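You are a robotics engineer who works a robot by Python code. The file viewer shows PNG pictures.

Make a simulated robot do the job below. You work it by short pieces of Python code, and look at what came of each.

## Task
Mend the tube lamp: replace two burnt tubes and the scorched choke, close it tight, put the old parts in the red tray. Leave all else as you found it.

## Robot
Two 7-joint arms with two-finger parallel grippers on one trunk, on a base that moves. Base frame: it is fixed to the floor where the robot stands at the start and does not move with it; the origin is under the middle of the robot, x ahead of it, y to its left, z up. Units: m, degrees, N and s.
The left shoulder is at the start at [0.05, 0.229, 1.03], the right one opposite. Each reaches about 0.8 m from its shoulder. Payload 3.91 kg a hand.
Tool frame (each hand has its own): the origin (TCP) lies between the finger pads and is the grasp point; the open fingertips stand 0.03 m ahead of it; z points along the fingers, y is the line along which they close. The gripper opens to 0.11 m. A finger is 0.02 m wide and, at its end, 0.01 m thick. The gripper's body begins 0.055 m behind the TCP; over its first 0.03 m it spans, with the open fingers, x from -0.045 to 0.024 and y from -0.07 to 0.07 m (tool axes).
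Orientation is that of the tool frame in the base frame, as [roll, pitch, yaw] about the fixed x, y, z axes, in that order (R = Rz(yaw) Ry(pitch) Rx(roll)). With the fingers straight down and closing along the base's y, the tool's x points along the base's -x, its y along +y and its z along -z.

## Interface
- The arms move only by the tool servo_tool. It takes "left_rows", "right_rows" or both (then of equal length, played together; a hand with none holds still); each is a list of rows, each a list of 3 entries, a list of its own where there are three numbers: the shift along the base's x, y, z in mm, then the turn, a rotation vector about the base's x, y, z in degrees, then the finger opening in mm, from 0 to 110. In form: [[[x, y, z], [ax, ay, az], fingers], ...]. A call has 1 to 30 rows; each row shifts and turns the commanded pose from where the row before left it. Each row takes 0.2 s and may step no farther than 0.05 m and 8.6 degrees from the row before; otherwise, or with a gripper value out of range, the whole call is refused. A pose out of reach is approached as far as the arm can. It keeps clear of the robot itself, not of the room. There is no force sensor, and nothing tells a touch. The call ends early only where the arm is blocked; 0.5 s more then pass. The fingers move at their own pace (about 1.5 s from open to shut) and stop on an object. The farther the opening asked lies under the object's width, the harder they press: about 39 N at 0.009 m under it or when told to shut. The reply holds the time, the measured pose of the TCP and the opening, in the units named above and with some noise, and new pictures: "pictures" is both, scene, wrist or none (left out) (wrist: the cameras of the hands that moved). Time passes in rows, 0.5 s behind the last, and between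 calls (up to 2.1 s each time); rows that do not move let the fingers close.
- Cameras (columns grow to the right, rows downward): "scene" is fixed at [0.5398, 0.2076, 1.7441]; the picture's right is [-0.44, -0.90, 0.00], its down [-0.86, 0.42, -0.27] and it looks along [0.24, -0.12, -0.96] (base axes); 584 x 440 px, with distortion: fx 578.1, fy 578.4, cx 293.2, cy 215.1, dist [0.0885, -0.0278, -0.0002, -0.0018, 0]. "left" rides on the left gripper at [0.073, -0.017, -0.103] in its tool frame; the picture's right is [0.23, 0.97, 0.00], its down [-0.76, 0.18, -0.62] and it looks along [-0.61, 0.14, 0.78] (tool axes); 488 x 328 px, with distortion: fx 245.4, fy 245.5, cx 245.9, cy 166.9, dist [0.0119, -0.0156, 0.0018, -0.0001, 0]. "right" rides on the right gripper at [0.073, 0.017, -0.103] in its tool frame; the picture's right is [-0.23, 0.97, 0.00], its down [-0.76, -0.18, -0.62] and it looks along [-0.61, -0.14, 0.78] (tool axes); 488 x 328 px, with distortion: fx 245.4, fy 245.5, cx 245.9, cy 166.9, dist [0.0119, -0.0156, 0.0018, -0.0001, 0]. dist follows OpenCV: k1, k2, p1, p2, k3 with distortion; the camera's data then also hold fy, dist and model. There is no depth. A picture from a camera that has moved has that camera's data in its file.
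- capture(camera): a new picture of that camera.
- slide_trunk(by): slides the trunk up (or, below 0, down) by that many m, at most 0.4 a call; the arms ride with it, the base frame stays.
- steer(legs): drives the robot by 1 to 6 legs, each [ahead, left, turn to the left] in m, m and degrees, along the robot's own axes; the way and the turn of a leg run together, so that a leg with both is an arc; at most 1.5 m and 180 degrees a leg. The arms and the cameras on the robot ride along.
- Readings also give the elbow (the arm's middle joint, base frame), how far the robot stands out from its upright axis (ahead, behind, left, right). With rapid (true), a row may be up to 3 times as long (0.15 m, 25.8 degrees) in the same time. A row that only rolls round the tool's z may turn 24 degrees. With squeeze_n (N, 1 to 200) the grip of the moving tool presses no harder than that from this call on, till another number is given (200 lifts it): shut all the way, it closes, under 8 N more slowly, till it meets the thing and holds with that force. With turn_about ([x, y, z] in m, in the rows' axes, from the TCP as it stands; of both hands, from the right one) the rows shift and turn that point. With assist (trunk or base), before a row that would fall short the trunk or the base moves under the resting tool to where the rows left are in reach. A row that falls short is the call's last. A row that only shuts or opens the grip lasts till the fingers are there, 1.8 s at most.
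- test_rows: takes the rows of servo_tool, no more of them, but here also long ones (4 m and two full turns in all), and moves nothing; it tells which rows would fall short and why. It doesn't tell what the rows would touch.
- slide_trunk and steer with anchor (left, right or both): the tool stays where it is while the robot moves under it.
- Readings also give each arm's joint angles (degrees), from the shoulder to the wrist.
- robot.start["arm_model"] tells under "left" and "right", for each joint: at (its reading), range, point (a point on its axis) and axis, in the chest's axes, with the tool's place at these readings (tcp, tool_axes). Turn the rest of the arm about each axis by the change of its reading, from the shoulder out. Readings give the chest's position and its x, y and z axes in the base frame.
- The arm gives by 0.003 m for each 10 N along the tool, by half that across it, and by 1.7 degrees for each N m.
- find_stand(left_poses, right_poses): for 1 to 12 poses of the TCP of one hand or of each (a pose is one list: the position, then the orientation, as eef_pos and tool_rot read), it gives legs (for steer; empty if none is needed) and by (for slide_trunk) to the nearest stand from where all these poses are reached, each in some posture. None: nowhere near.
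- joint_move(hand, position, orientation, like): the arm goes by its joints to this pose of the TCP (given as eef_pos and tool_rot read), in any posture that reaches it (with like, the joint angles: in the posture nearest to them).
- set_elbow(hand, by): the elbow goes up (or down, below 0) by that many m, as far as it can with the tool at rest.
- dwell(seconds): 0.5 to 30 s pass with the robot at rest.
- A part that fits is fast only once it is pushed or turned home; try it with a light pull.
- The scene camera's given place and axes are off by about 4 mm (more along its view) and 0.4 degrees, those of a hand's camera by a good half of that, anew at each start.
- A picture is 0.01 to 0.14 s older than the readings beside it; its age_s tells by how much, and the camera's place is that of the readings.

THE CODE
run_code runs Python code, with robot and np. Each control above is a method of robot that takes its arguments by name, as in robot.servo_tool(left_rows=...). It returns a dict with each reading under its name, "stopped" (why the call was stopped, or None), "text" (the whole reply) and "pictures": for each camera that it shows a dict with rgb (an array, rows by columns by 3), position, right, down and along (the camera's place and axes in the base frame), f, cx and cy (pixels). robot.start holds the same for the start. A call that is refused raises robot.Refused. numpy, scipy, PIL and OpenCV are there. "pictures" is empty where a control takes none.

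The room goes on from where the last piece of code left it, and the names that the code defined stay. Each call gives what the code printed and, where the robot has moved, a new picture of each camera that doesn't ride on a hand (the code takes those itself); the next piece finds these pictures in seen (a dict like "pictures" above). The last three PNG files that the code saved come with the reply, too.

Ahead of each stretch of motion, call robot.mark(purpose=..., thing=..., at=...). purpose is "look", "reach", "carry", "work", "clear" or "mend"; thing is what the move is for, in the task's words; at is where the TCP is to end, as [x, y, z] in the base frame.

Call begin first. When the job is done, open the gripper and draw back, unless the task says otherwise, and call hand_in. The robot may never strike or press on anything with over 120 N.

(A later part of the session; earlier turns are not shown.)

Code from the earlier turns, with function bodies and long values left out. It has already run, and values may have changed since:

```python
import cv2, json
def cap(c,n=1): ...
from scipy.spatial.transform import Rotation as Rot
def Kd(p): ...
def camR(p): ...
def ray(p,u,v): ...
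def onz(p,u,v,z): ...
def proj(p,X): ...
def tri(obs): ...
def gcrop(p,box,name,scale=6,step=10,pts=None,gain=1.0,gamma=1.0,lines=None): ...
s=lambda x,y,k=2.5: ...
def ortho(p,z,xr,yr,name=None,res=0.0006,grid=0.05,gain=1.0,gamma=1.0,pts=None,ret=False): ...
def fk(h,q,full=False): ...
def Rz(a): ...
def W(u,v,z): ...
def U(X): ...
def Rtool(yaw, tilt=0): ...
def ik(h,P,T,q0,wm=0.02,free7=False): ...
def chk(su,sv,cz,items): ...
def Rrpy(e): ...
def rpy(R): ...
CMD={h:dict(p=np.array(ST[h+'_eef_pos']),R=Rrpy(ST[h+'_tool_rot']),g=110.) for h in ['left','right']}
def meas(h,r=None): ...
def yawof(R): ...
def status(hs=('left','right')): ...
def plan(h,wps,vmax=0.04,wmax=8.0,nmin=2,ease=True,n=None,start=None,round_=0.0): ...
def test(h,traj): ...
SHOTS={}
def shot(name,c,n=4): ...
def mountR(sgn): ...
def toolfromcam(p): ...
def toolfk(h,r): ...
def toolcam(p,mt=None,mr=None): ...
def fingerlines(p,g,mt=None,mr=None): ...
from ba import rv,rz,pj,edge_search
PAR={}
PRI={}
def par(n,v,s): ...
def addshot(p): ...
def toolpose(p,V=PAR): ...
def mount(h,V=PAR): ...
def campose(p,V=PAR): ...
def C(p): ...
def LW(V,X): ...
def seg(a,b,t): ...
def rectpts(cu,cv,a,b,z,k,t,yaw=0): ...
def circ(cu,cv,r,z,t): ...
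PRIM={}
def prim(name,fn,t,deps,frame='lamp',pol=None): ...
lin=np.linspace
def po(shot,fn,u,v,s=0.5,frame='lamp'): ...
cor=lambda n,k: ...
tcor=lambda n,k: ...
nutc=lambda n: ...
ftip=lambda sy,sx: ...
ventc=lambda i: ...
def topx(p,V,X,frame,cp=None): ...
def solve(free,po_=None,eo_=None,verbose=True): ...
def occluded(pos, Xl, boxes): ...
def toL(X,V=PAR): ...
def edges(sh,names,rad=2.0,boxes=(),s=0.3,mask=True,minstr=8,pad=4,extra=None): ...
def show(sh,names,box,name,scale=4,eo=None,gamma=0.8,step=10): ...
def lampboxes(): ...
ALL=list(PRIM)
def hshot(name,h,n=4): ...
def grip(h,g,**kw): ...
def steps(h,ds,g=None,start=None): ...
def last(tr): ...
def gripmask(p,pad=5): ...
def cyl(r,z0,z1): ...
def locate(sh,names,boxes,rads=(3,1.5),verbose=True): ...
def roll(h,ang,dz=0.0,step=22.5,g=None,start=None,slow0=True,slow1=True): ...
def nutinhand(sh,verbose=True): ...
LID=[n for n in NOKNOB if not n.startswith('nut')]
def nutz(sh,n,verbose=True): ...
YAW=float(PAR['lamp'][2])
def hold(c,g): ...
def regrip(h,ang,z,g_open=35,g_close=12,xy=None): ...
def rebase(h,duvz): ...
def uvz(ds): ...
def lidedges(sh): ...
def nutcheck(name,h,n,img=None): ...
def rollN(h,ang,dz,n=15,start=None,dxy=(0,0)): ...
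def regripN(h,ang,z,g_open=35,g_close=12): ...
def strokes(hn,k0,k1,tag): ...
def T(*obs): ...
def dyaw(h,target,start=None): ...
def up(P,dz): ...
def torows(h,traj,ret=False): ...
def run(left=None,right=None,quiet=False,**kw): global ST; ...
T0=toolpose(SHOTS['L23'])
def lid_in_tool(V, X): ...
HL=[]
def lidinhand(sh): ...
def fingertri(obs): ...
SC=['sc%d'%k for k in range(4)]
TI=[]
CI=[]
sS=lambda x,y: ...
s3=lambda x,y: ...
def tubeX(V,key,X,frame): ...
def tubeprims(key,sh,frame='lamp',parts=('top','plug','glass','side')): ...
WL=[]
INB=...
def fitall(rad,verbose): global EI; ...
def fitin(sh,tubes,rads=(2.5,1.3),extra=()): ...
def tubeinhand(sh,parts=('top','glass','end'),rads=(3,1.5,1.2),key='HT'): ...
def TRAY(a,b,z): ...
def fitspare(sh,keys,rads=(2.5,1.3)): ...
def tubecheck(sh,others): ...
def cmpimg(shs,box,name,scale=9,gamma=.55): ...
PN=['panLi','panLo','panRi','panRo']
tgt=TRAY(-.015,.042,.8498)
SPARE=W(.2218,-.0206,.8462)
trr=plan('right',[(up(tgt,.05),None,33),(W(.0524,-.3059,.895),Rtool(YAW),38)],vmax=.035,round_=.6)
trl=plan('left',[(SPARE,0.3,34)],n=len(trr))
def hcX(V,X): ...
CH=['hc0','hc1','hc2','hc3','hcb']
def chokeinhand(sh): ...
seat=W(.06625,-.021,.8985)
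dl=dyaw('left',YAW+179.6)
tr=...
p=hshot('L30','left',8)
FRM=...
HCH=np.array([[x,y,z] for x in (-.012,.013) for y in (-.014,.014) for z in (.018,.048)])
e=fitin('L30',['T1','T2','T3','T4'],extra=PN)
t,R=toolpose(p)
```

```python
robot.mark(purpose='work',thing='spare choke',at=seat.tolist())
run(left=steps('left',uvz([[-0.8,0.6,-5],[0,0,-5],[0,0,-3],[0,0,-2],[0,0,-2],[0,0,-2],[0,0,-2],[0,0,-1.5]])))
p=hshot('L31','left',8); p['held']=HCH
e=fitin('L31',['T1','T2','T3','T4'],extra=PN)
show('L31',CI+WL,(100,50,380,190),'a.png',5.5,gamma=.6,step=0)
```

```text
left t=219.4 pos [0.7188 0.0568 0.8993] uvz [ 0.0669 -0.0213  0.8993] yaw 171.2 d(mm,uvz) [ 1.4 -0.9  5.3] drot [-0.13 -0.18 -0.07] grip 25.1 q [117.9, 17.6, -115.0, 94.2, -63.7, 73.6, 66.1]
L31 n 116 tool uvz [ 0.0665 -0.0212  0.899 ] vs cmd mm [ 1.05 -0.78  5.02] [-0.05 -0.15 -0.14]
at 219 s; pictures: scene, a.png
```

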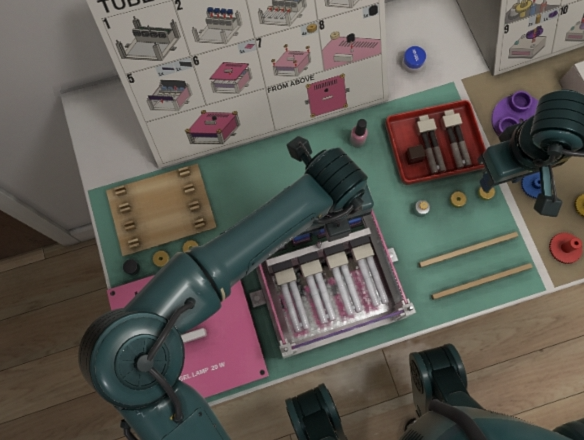

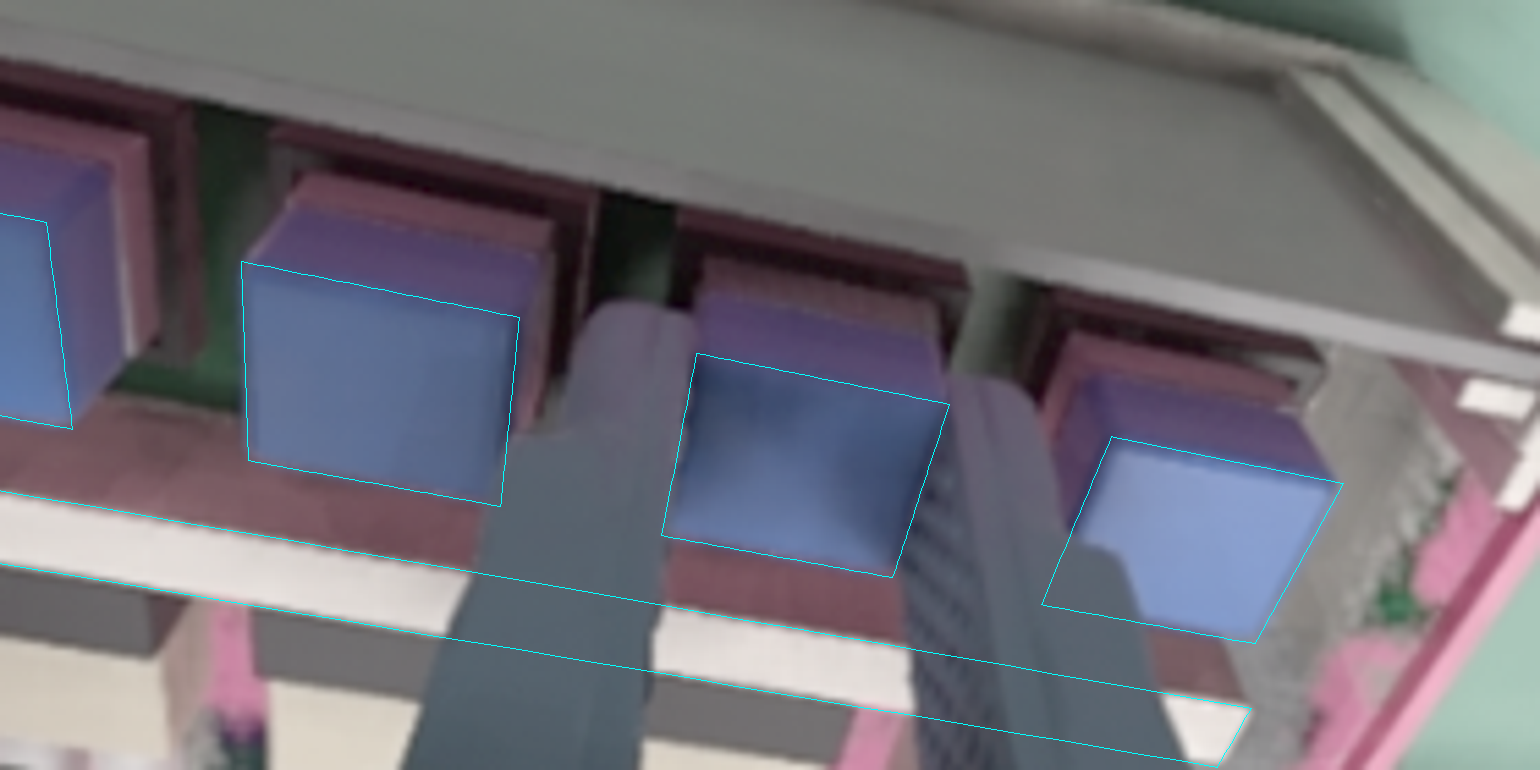

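```python
run(left=steps('left',[[0,0,3],[0,0,2.5]]))
p=hshot('L32','left',8); p['held']=HCH
e=fitin('L32',['T1','T2','T3','T4'],extra=PN)
cmpimg(('L31','L32'),(130,70,350,165),'a.png',6.5)
a=cv2.cvtColor(SHOTS['L31']['rgb'],cv2.COLOR_RGB2GRAY).astype(np.float32);b=cv2.cvtColor(SHOTS['L32']['rgb'],cv2.COLOR_RGB2GRAY).astype(np.float32)
print(cv2.phaseCorrelate(a[60:170,60:195],b[60:170,60:195]))
```

```text
left t=220.0 pos [0.7188 0.0568 0.8993] uvz [ 0.0669 -0.0213  0.8993] yaw 171.1 d(mm,uvz) [ 1.4 -0.9 -0.2] drot [-0.11 -0.08 -0.17] grip 25.1 q [117.9, 17.7, -115.0, 94.3, -63.7, 73.7, 66.1]
L32 n 116 tool uvz [ 0.0665 -0.0212  0.899 ] vs cmd mm [ 1.08 -0.81 -0.48] [-0.03 -0.09 -0.18]
((0.5368015447247387, 0.003930354260958779), 0.9940039919629509)
at 220 s; pictures: scene, a.png
```

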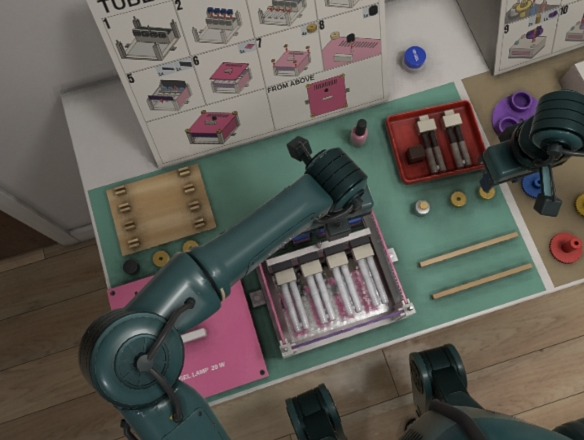

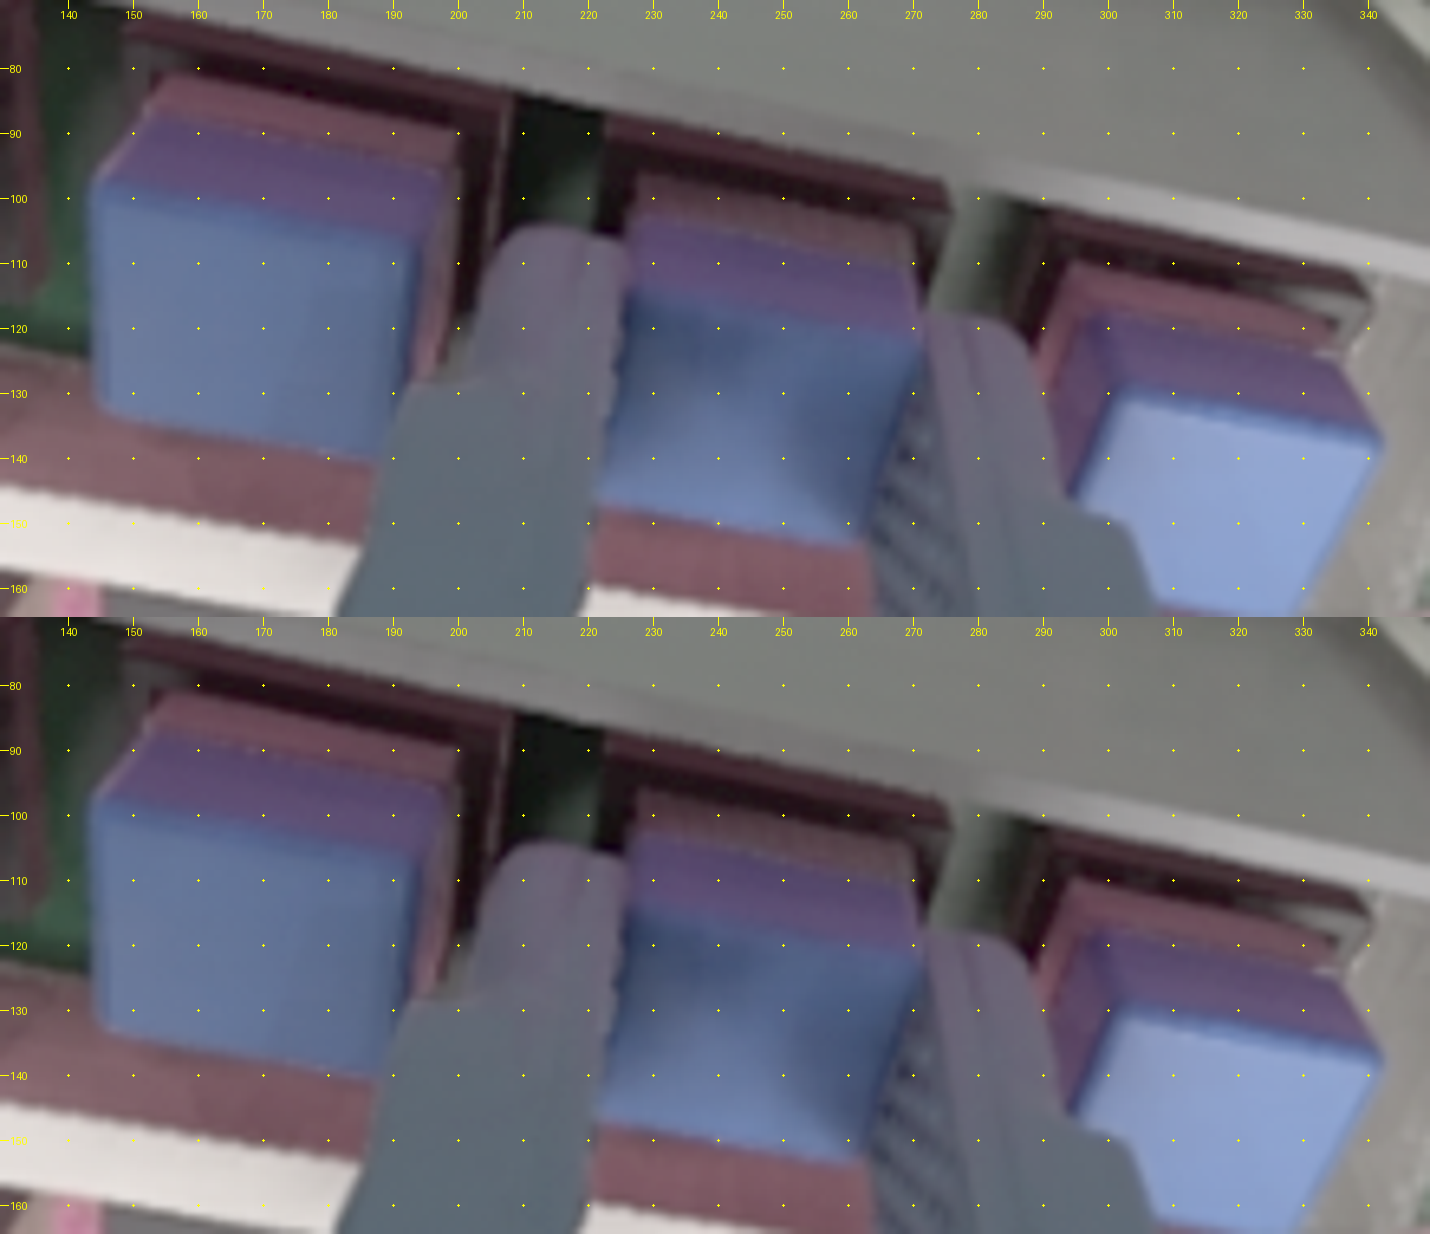

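```python
robot.mark(purpose='clear',thing='spare choke',at=up(seat,.05).tolist())
run(left=steps('left',[[0,0,-0.5]],g=32),quiet=True)
rebase('left',[0.5,-0.4,0.6])
LIDG=W(-.028,.2345,.8493)
robot.mark(purpose='reach',thing='lamp lid',at=LIDG.tolist())
dl=dyaw('left',YAW+90)
tr=steps('left',[[0,0,6],[0,0,14]])
tr+=plan('left',[(W(.0663,-.0212,.955),None,32),(W(0.0,.16,.955),dl*.7,32),(W(-.028,.2345,.90),dl*.3,32),(up(LIDG,.011),None,32)],start=last(tr),vmax=.034,wmax=8,round_=.55)
tr+=steps('left',[[0,0,z] for z in (-6.5,-3.2,-1.3)],start=last(tr))
print(np.array([U(t[0]) for t in tr]),max(np.linalg.norm(r_[1]) for r_ in torows('left',tr)))
run(left=tr)
p=hshot('L33','left',8); PAR['hl'][:]=0; e=lidinhand('L33')
show('L33',HL,(0,0,488,240),'a.png',3.2,e,step=0)
S4=shot('S4','scene',10)
show('S4',TI+CI,(240,180,420,360),'b.png',6,step=0,gamma=.75)
```

```text
[[ 0.0659 -0.0208  0.9056]
 [ 0.0659 -0.0208  0.9196]
 [ 0.0661 -0.021   0.9364]
 [ 0.0625 -0.0107  0.9545]
 [ 0.0543  0.0117  0.955 ]
 [ 0.0459  0.0345  0.955 ]
 [ 0.0376  0.0573  0.955 ]
 [ 0.0292  0.0801  0.955 ]
 [ 0.0209  0.1029  0.955 ]
 [ 0.0126  0.1256  0.955 ]
 [ 0.0042  0.1484  0.9549]
 [-0.004   0.1708  0.9469]
 [-0.0123  0.1926  0.9309]
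 [-0.0205  0.2145  0.9148]
 [-0.027   0.2318  0.895 ]
 [-0.028   0.2345  0.872 ]
 [-0.028   0.2345  0.8603]
 [-0.028   0.2345  0.8538]
 [-0.028   0.2345  0.8506]
 [-0.028   0.2345  0.8493]] 7.9
left t=225.2 pos [0.6633 0.3235 0.85  ] uvz [-0.0267  0.2345  0.85  ] yaw 81.6 d(mm,uvz) [1.3 0.  0.7] drot [-0.23 -0.17 -0.07] grip 31.9 q [114.9, 72.8, -116.2, 125.5, -85.5, 83.8, -39.5]
L33 lid in hand [ 0.32 -1.03 -0.88] [-0.07 -0.36 -0.26]
at 225 s; pictures: scene, a.png, b.png
```

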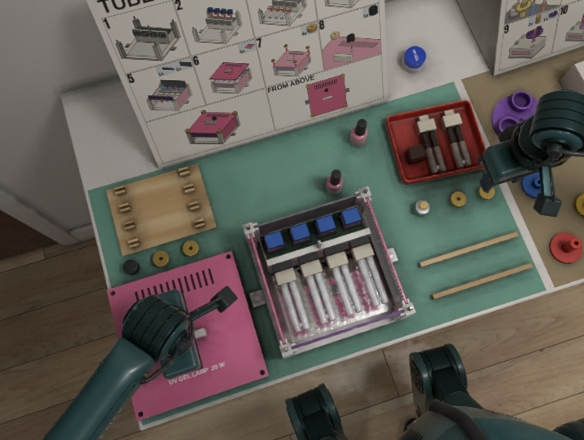

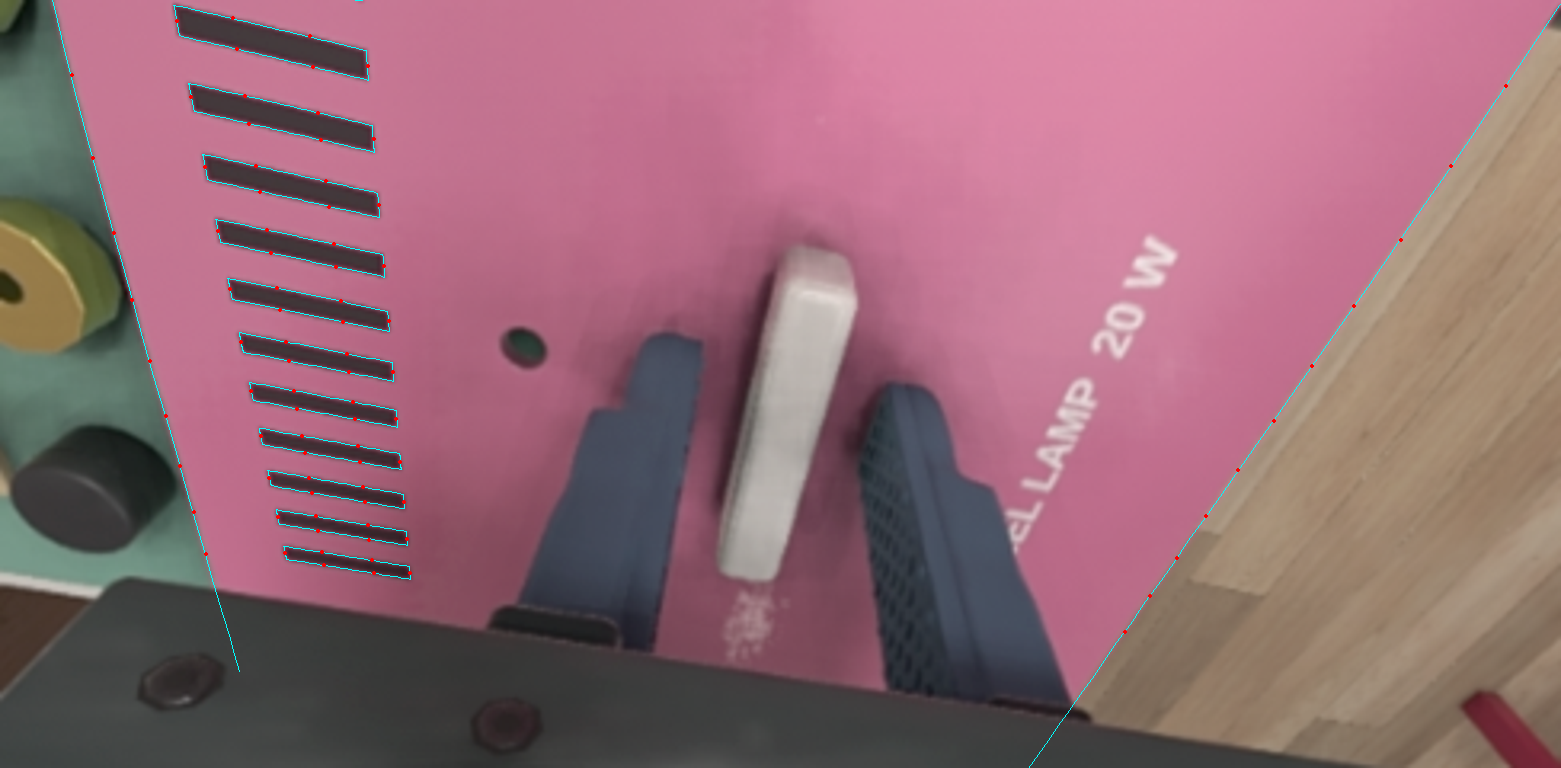

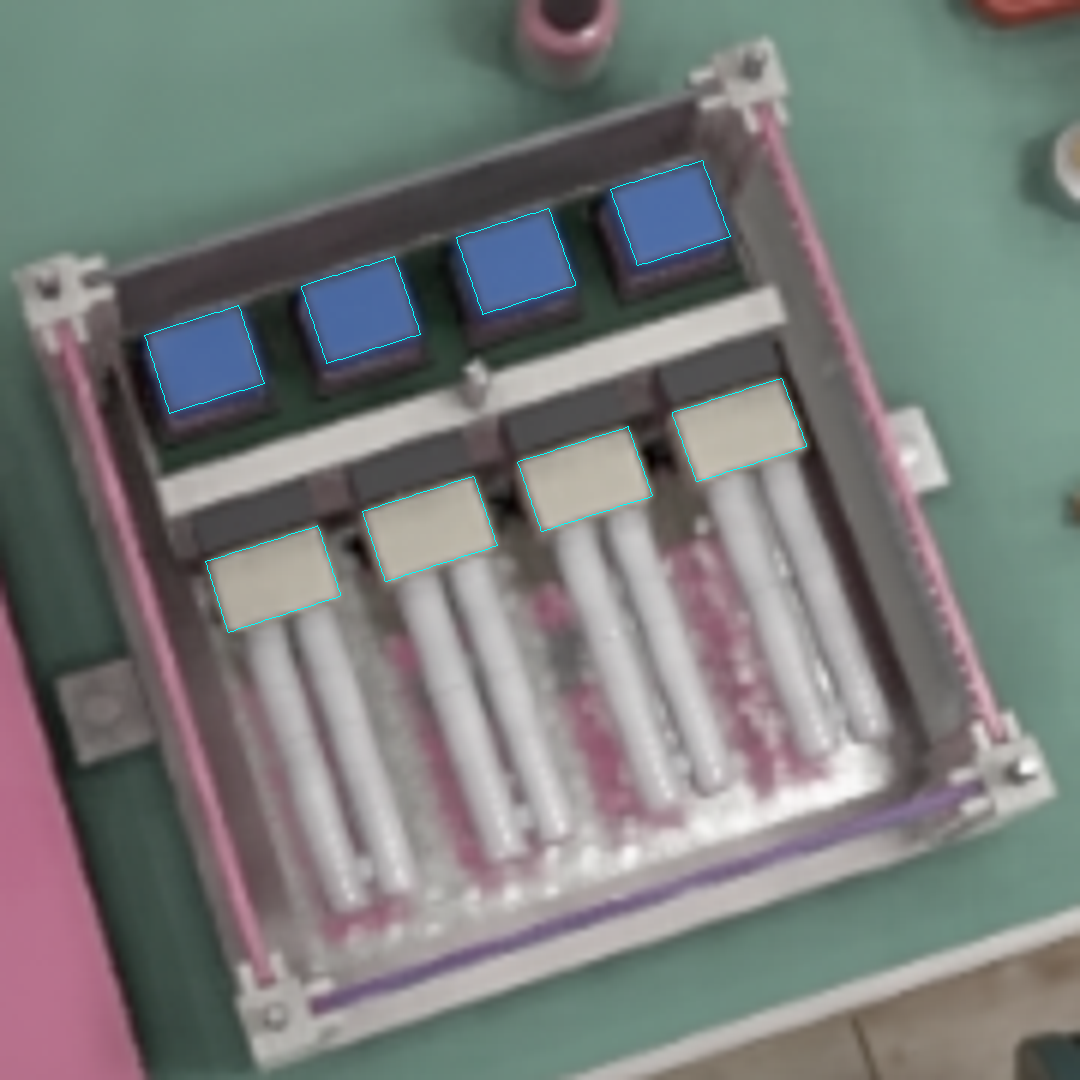

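```python
run(left=steps('left',uvz([[0.9,0,0.5]]),g=20)+steps('left',[[0,0,0]],g=0))
p=hshot('L34','left',8); lidinhand('L34')
q=PAR['hl']; print(q)
HOV=W(-.0100,-.0004,.9425)
robot.mark(purpose='carry',thing='lamp lid',at=up(HOV,-.02).tolist())
c=CMD['left']
tr=steps('left',[[0,0,4],[0,0,10]])
tr+=plan('left',[(up(c['p'],.118),None,None),(up(HOV,.022),0.25,None),(HOV,None,None)],start=last(tr),vmax=.03,round_=.55)
print(np.array([U(t[0]) for t in tr]))
run(left=tr)
p=hshot('L35','left',8); e=lidinhand('L35')
show('L35',HL+['rack0','rack1','rack3','mat0','mat2'],(0,0,488,240),'a.png',3.2,e,step=0)
S5=shot('S5','scene',10); gcrop(S5,(230,170,430,370),'b.png',6)
```

```text
left t=226.3 pos [0.6623 0.3251 0.8498] uvz [-0.0279  0.236   0.8498] yaw 81.6 d(mm,uvz) [0.1 1.5 0.5] drot [-0.23 -0.17 -0.07] grip 11.3 q [114.9, 72.9, -116.1, 125.3, -85.4, 83.9, -39.7]
L34 lid in hand [ 0.85 -0.03  0.09] [-0.1  -0.4  -0.26]
[ 0.0009 -0.      0.0001 -0.098  -0.3984 -0.2551]
[[-0.028   0.2345  0.8533]
 [-0.028   0.2345  0.8633]
 [-0.028   0.2345  0.8776]
 [-0.028   0.2345  0.9063]
 [-0.028   0.2345  0.935 ]
 [-0.0278  0.2313  0.9605]
 [-0.0261  0.2094  0.967 ]
 [-0.0239  0.1808  0.9667]
 [-0.0217  0.1522  0.9663]
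 [-0.0195  0.1236  0.966 ]
 [-0.0173  0.095   0.9656]
 [-0.0151  0.0664  0.9653]
 [-0.0129  0.0378  0.965 ]
 [-0.0108  0.0103  0.9634]
 [-0.01   -0.0004  0.9525]
 [-0.01   -0.0004  0.9425]]
left t=229.9 pos [0.646  0.0893 0.9416] uvz [-0.0099  0.0003  0.9416] yaw 81.6 d(mm,uvz) [ 0.1  0.7 -0.9] drot [-0.21 -0.07 -0.27] grip 11.3 q [120.8, 27.4, -104.7, 111.6, -64.5, 80.7, -11.6]
L35 lid in hand [0.8  0.01 0.04] [-0.06 -0.34 -0.21]
at 230 s; pictures: scene, a.png, b.png
```

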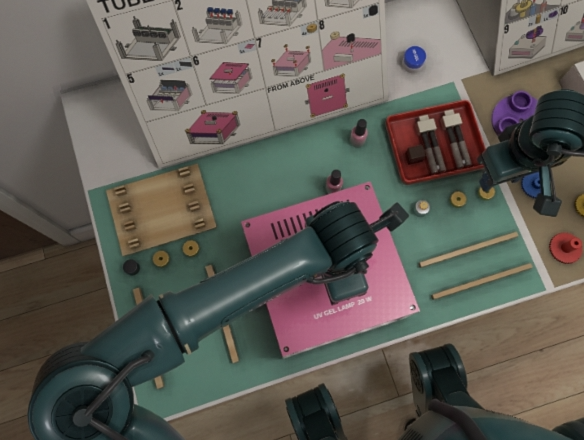

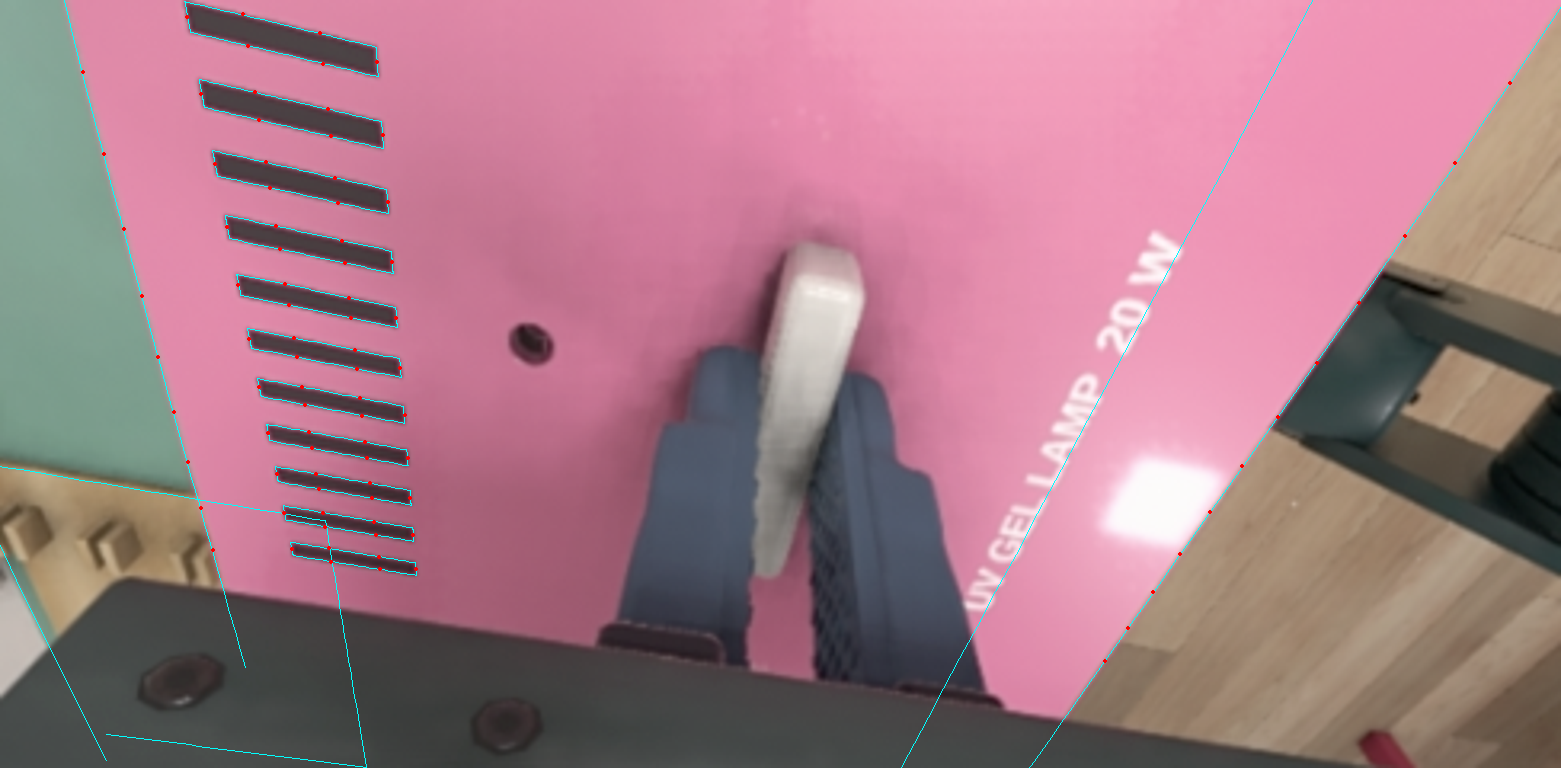

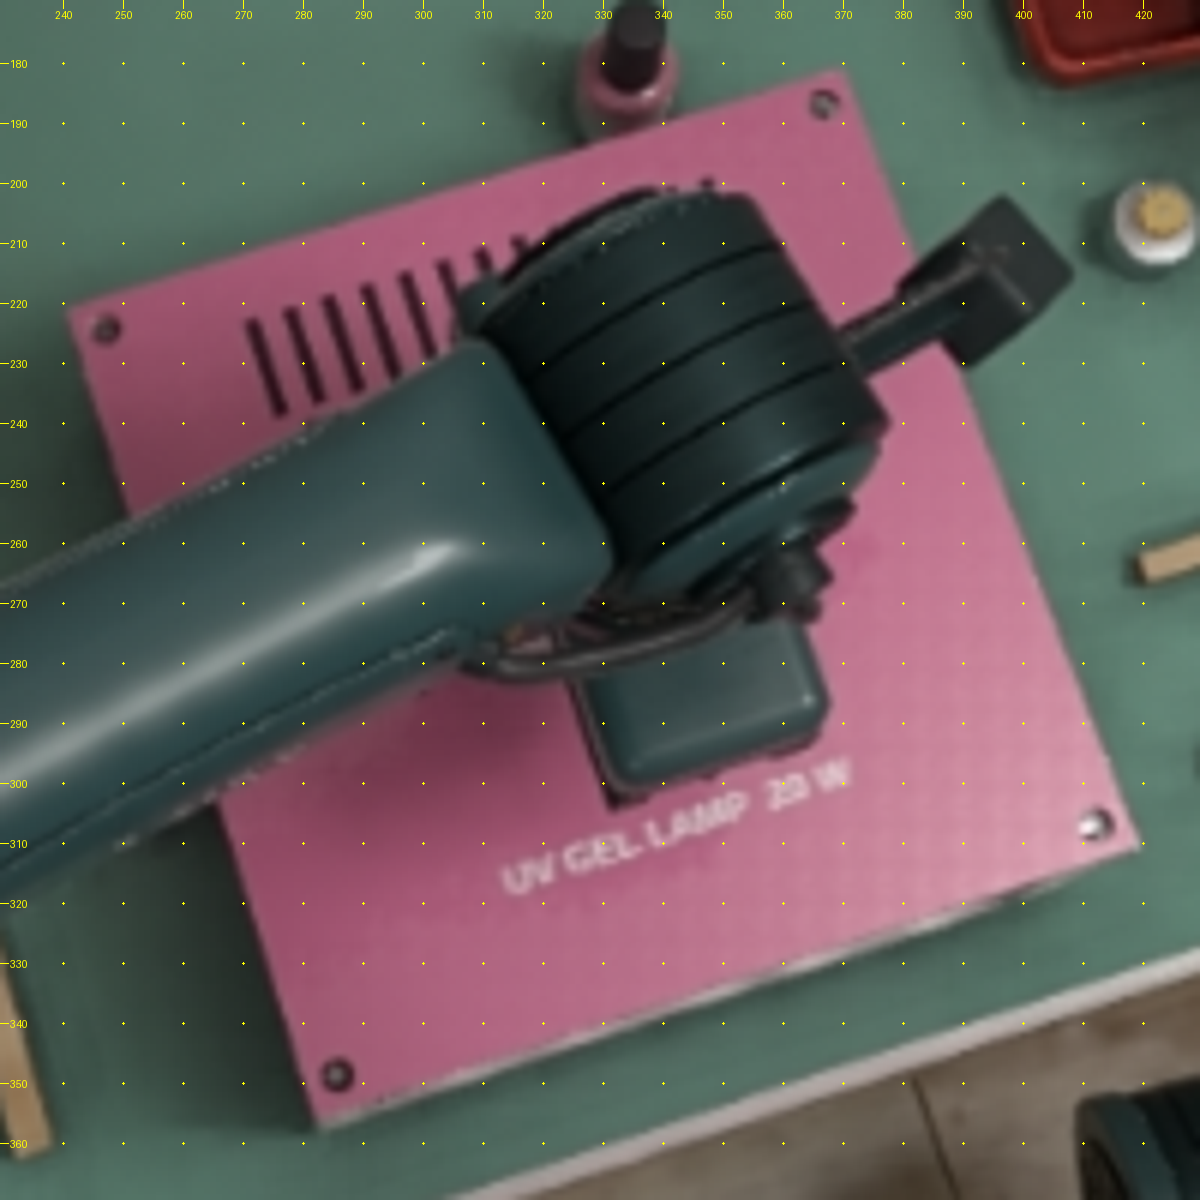

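```python
par('lp',[0,0,0,0],[.003,.003,.0007,1])
LP=[]
for n in LID:
    if n.startswith('vent') or n.startswith('lid'):
        prim('p_'+n,lambda V,t,f=PRIM[n]['fn']:f(V,t)@rz(V['lp'][3]).T+V['lp'][:3],PRIM[n]['t'],['lp']); LP.append('p_'+n)
ARM=[[(225,268),(305,222),(308,210),(340,196),(360,200),(382,212),(398,198),(412,215),(392,235),(372,290),(330,308),(300,290),(225,322)]]
def lidpose(sh,dz,extra=None):
    PRI['lp'][0][2]=dz; PAR['lp'][:]=[0,0,dz,0]
    for rad in (2,1.3):
        e=edges(sh,[n for n in LP if n!='p_lid0'],rad=rad,extra=extra); solve(['lp'],[],e,verbose=False)
    print(sh,'lid offset mm',np.round(PAR['lp'][:3]*1000,2),'yaw %.2f'%PAR['lp'][3]); return e
lidpose('S0',0,ARM); e=lidpose('S5',.0193,ARM)
t,R=toolpose(SHOTS['L35']); print(U(t),yawof(R)-YAW, 'ref',U(T0[0]),yawof(T0[1])-YAW)
show('S5',LP,(230,170,430,370),'a.png',5,e,step=0)
```

```text
S0 lid offset mm [-0.05  0.01  0.23] yaw -0.02
S5 lid offset mm [-0.55 -0.28 19.12] yaw 0.00
[-0.0101 -0.0001  0.9414] 89.87574012054621 ref [-0.01   -0.0004  0.9229] 90.20288241966121
at 230 s; pictures: a.png
```

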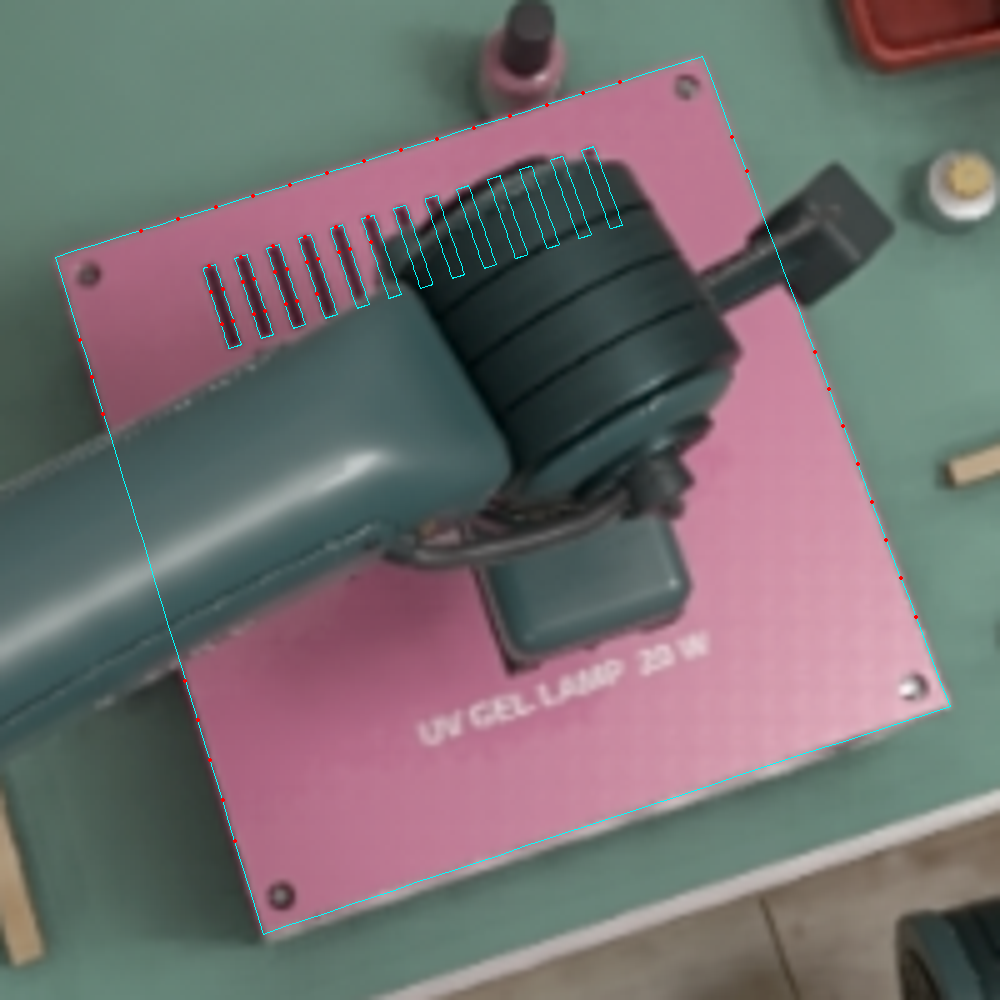

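```python
run(left=steps('left',uvz([[0.4,0.3,-2],[0,0,-3],[0,0,-4],[0,0,-4],[0,0,-4],[0,0,-2.5],[0,0,-1.5]])))
p=hshot('L36','left',8); e=lidinhand('L36'); locate('L36',lidedges('L36'),lampboxes())
S6=shot('S6','scene',10); lidpose('S6',0,ARM)
gcrop(p,(0,0,488,240),'a.png',3.2,step=0); gcrop(S6,(230,170,430,370),'b.png',5,step=0)
```

```text
left t=231.5 pos [0.6469 0.0901 0.9219] uvz [-0.0091  0.0012  0.9219] yaw 81.6 d(mm,uvz) [0.6 1.3 0.4] drot [-0.21 -0.07 -0.27] grip 11.3 q [118.9, 27.4, -106.0, 112.5, -67.0, 78.9, -11.0]
L36 lid in hand [ 0.81 -0.01  0.06] [-0.07 -0.37 -0.22]
L36 n 91 tool uvz [-0.01    0.0004  0.923 ] vs cmd mm [-0.4   0.55  1.49] [-0.16 -0.1  -0.18]
S6 lid offset mm [0.5  0.67 0.22] yaw -0.01
at 232 s; pictures: scene, a.png, b.png
```

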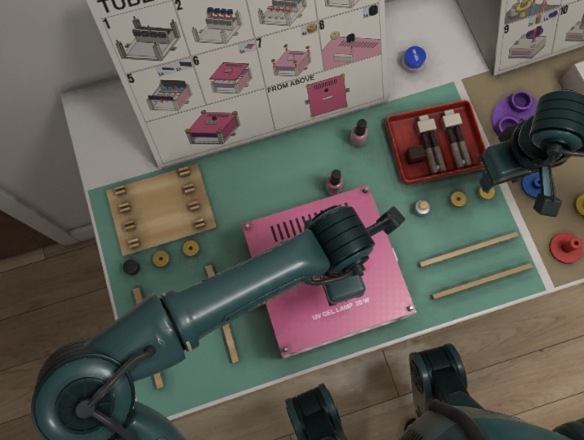

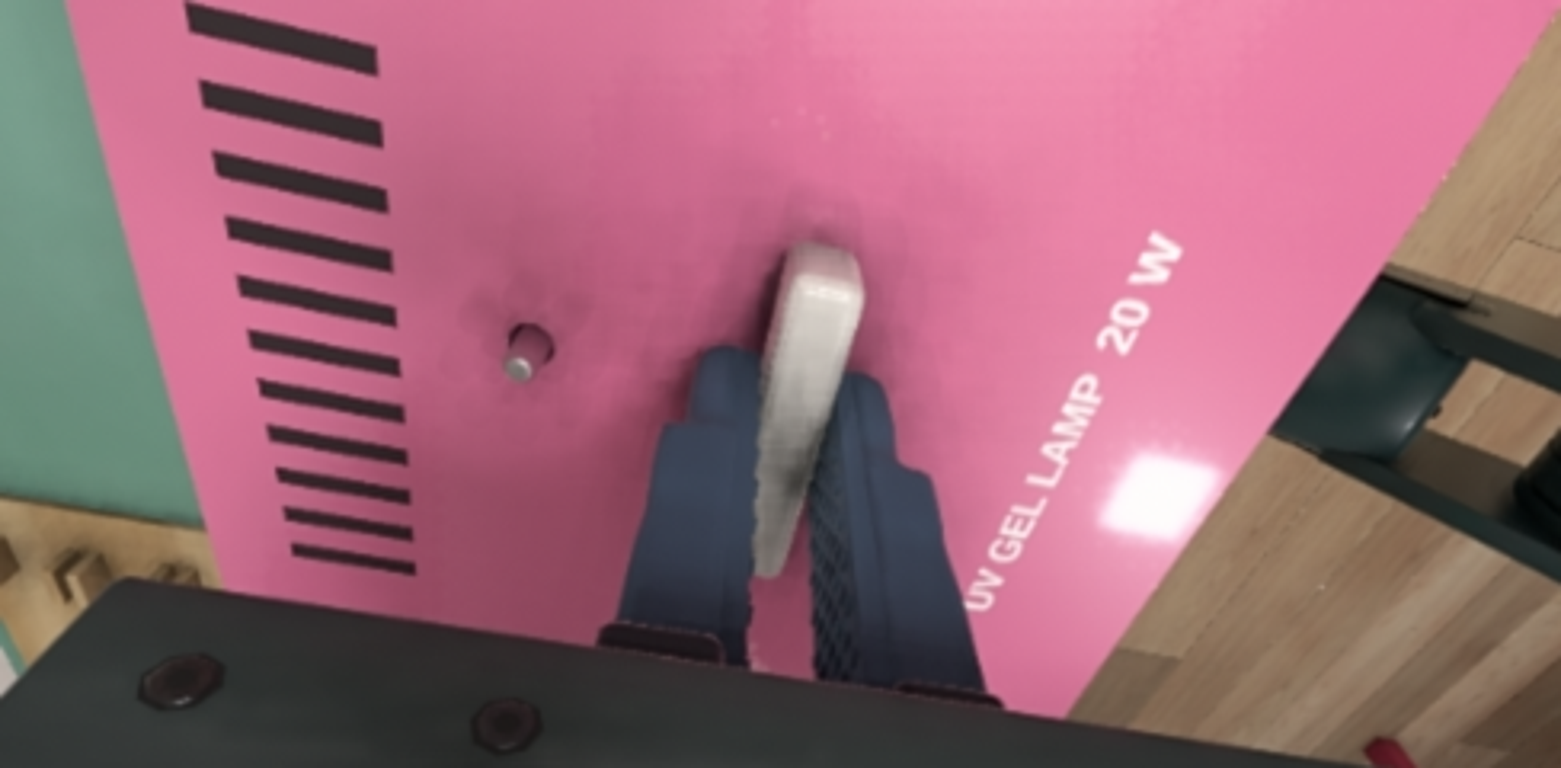

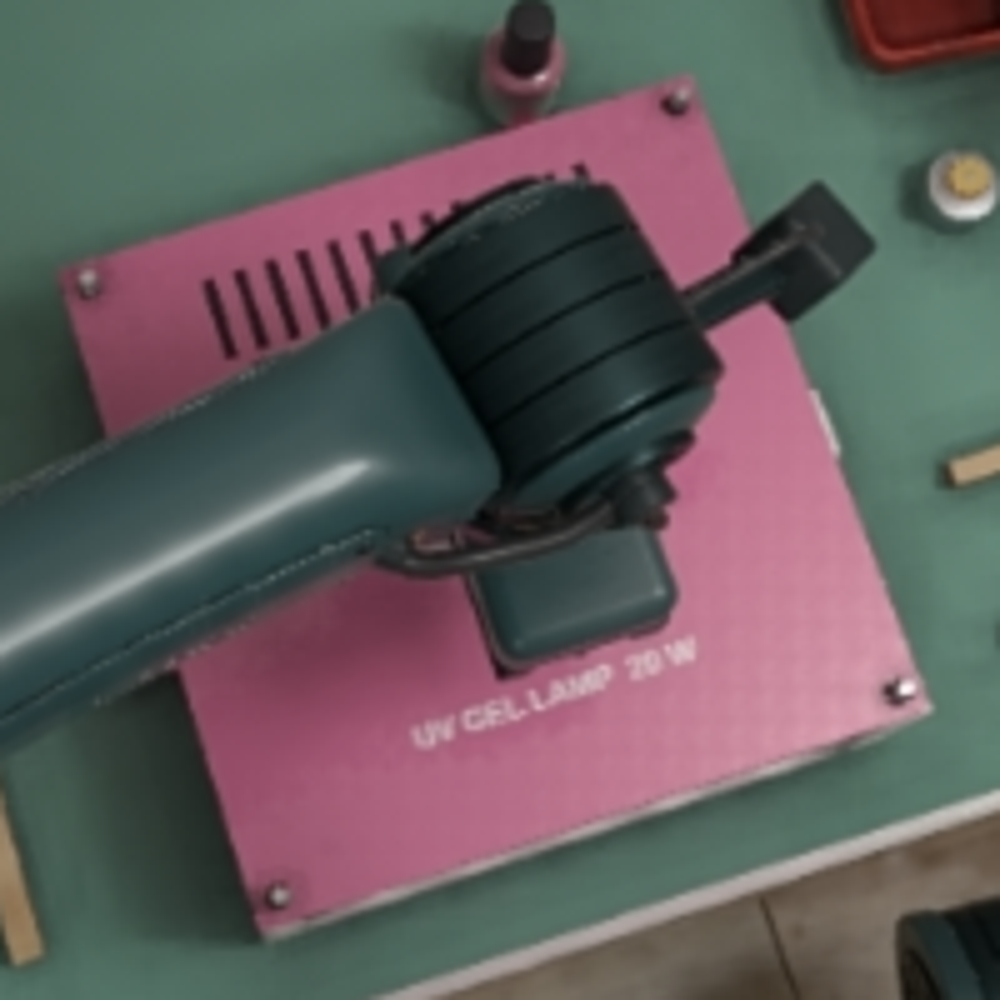

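```python
run(left=steps('left',uvz([[-0.6,-0.8,0.5]]))+steps('left',uvz([[-0.6,-0.8,0.5]])),quiet=True)
S7=shot('S7','scene',10); lidpose('S7',0,ARM)
robot.mark(purpose='clear',thing='lamp lid',at=up(HOV,.01).tolist())
run(left=hold(CMD['left'],32),quiet=True)
GL=W(.1107,.1947,.8340); GR=W(.0524,-.3059,.8340)
robot.mark(purpose='reach',thing='front-left and back-right nuts',at=GL.tolist())
dl=dyaw('left',YAW+180)
trl=steps('left',[[0,0,8]])
trl+=plan('left',[(W(-.01,0,.96),None,34),(W(.085,.17,.955),dl*.7,38),(W(.1107,.1947,.90),dl*.3,38),(up(GL,.011),None,38)],start=last(trl),vmax=.034,wmax=8,round_=.55)
trl+=steps('left',[[0,0,z] for z in (-6.5,-3.2,-1.3)],start=last(trl))
n=len(trl); trr=hold(CMD['right'],37.3)*(n-7)+plan('right',[(GR,None,37.3)],n=7)
print(np.array([U(t[0]) for t in trl]),max(np.linalg.norm(r_[1]) for r_ in torows('left',trl)))
run(left=trl,right=trr)
def nutxy(sh,ztop,verbose=True):
    PRI['hn'][0][3]=ztop; PRI['hn'][1][3]=.0002; PAR['hn'][:]=[0,0,.0128,ztop]
    p=SHOTS[sh]
    prim('hn_all',lambda V,t:circ(*V['hn'],t),lin(0,1,36,endpoint=False),['hn'],'tool')
    hd=p.pop('held',None)
    for rad in (4,2,1.5):
        e=edges(sh,['hn_all'],rad=rad,pad=1); solve(['hn'],[],e,verbose=False)
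    if hd is not None: p['held']=hd
    if verbose: print(sh,'nut in hand mm',np.round(PAR['hn']*1000,2))
    return e
for nm,h,im in (('L37','left','a.png'),('R36','right','b.png')):
    p=hshot(nm,h,8); locate(nm,['rack0','rack1','rack3','mat1','mat3']+[n for n in ALL if n.startswith('rail')],[])
    e=nutxy(nm,toolpose(p)[0][2]-.8140); show(nm,['hn_all'],(190,80,310,175),im,7,e)
```

```text
S7 lid offset mm [-0.32 -0.34  0.26] yaw 0.04
[[-0.0102 -0.0009  0.93  ]
 [-0.01   -0.0003  0.9457]
 [-0.0036  0.0115  0.9596]
 [ 0.0077  0.0317  0.9591]
 [ 0.0191  0.0521  0.9585]
 [ 0.0305  0.0724  0.9579]
 [ 0.0418  0.0928  0.9573]
 [ 0.0532  0.1131  0.9567]
 [ 0.0646  0.1334  0.9561]
 [ 0.0759  0.1538  0.9555]
 [ 0.0861  0.1703  0.9507]
 [ 0.0936  0.1783  0.9365]
 [ 0.1008  0.1852  0.9212]
 [ 0.1078  0.1919  0.9053]
 [ 0.1107  0.1947  0.8802]
 [ 0.1107  0.1947  0.8562]
 [ 0.1107  0.1947  0.845 ]
 [ 0.1107  0.1947  0.8385]
 [ 0.1107  0.1947  0.8353]
 [ 0.1107  0.1947  0.834 ]] 7.6
left t=237.3 pos [0.7934 0.2653 0.8338] uvz [0.1105 0.1958 0.8338] yaw 171.6 d(mm,uvz) [-0.2  1.1 -0.2] drot [-0.14 -0.28 -0.07] grip 38.6 q [113.1, 45.1, -124.0, 93.7, -74.3, 72.2, 41.1]
right t=237.3 pos [ 0.6639 -0.2223  0.8343] uvz [ 0.053  -0.3054  0.8343] yaw -8.5 d(mm,uvz) [0.6 0.5 0.3] drot [-0.08  0.11 -0.17] grip 37.3 q [92.5, 55.1, -93.9, 109.3, -89.1, 87.9, -125.4]
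L37 n 21 tool uvz [0.1101 0.196  0.8334] vs cmd mm [-0.64  1.3  -0.61] [-0.2  -0.31 -0.07]
L37 nut in hand mm [ 1.31  1.29 12.69 19.44]
R36 n 6 tool uvz [ 0.0521 -0.3052  0.8346] vs cmd mm [-0.36  0.63  0.63] [-0.01  0.1  -0.11]
R36 nut in hand mm [ 0.08  0.15 12.91 20.59]
at 237 s; pictures: scene, a.png, b.png
```

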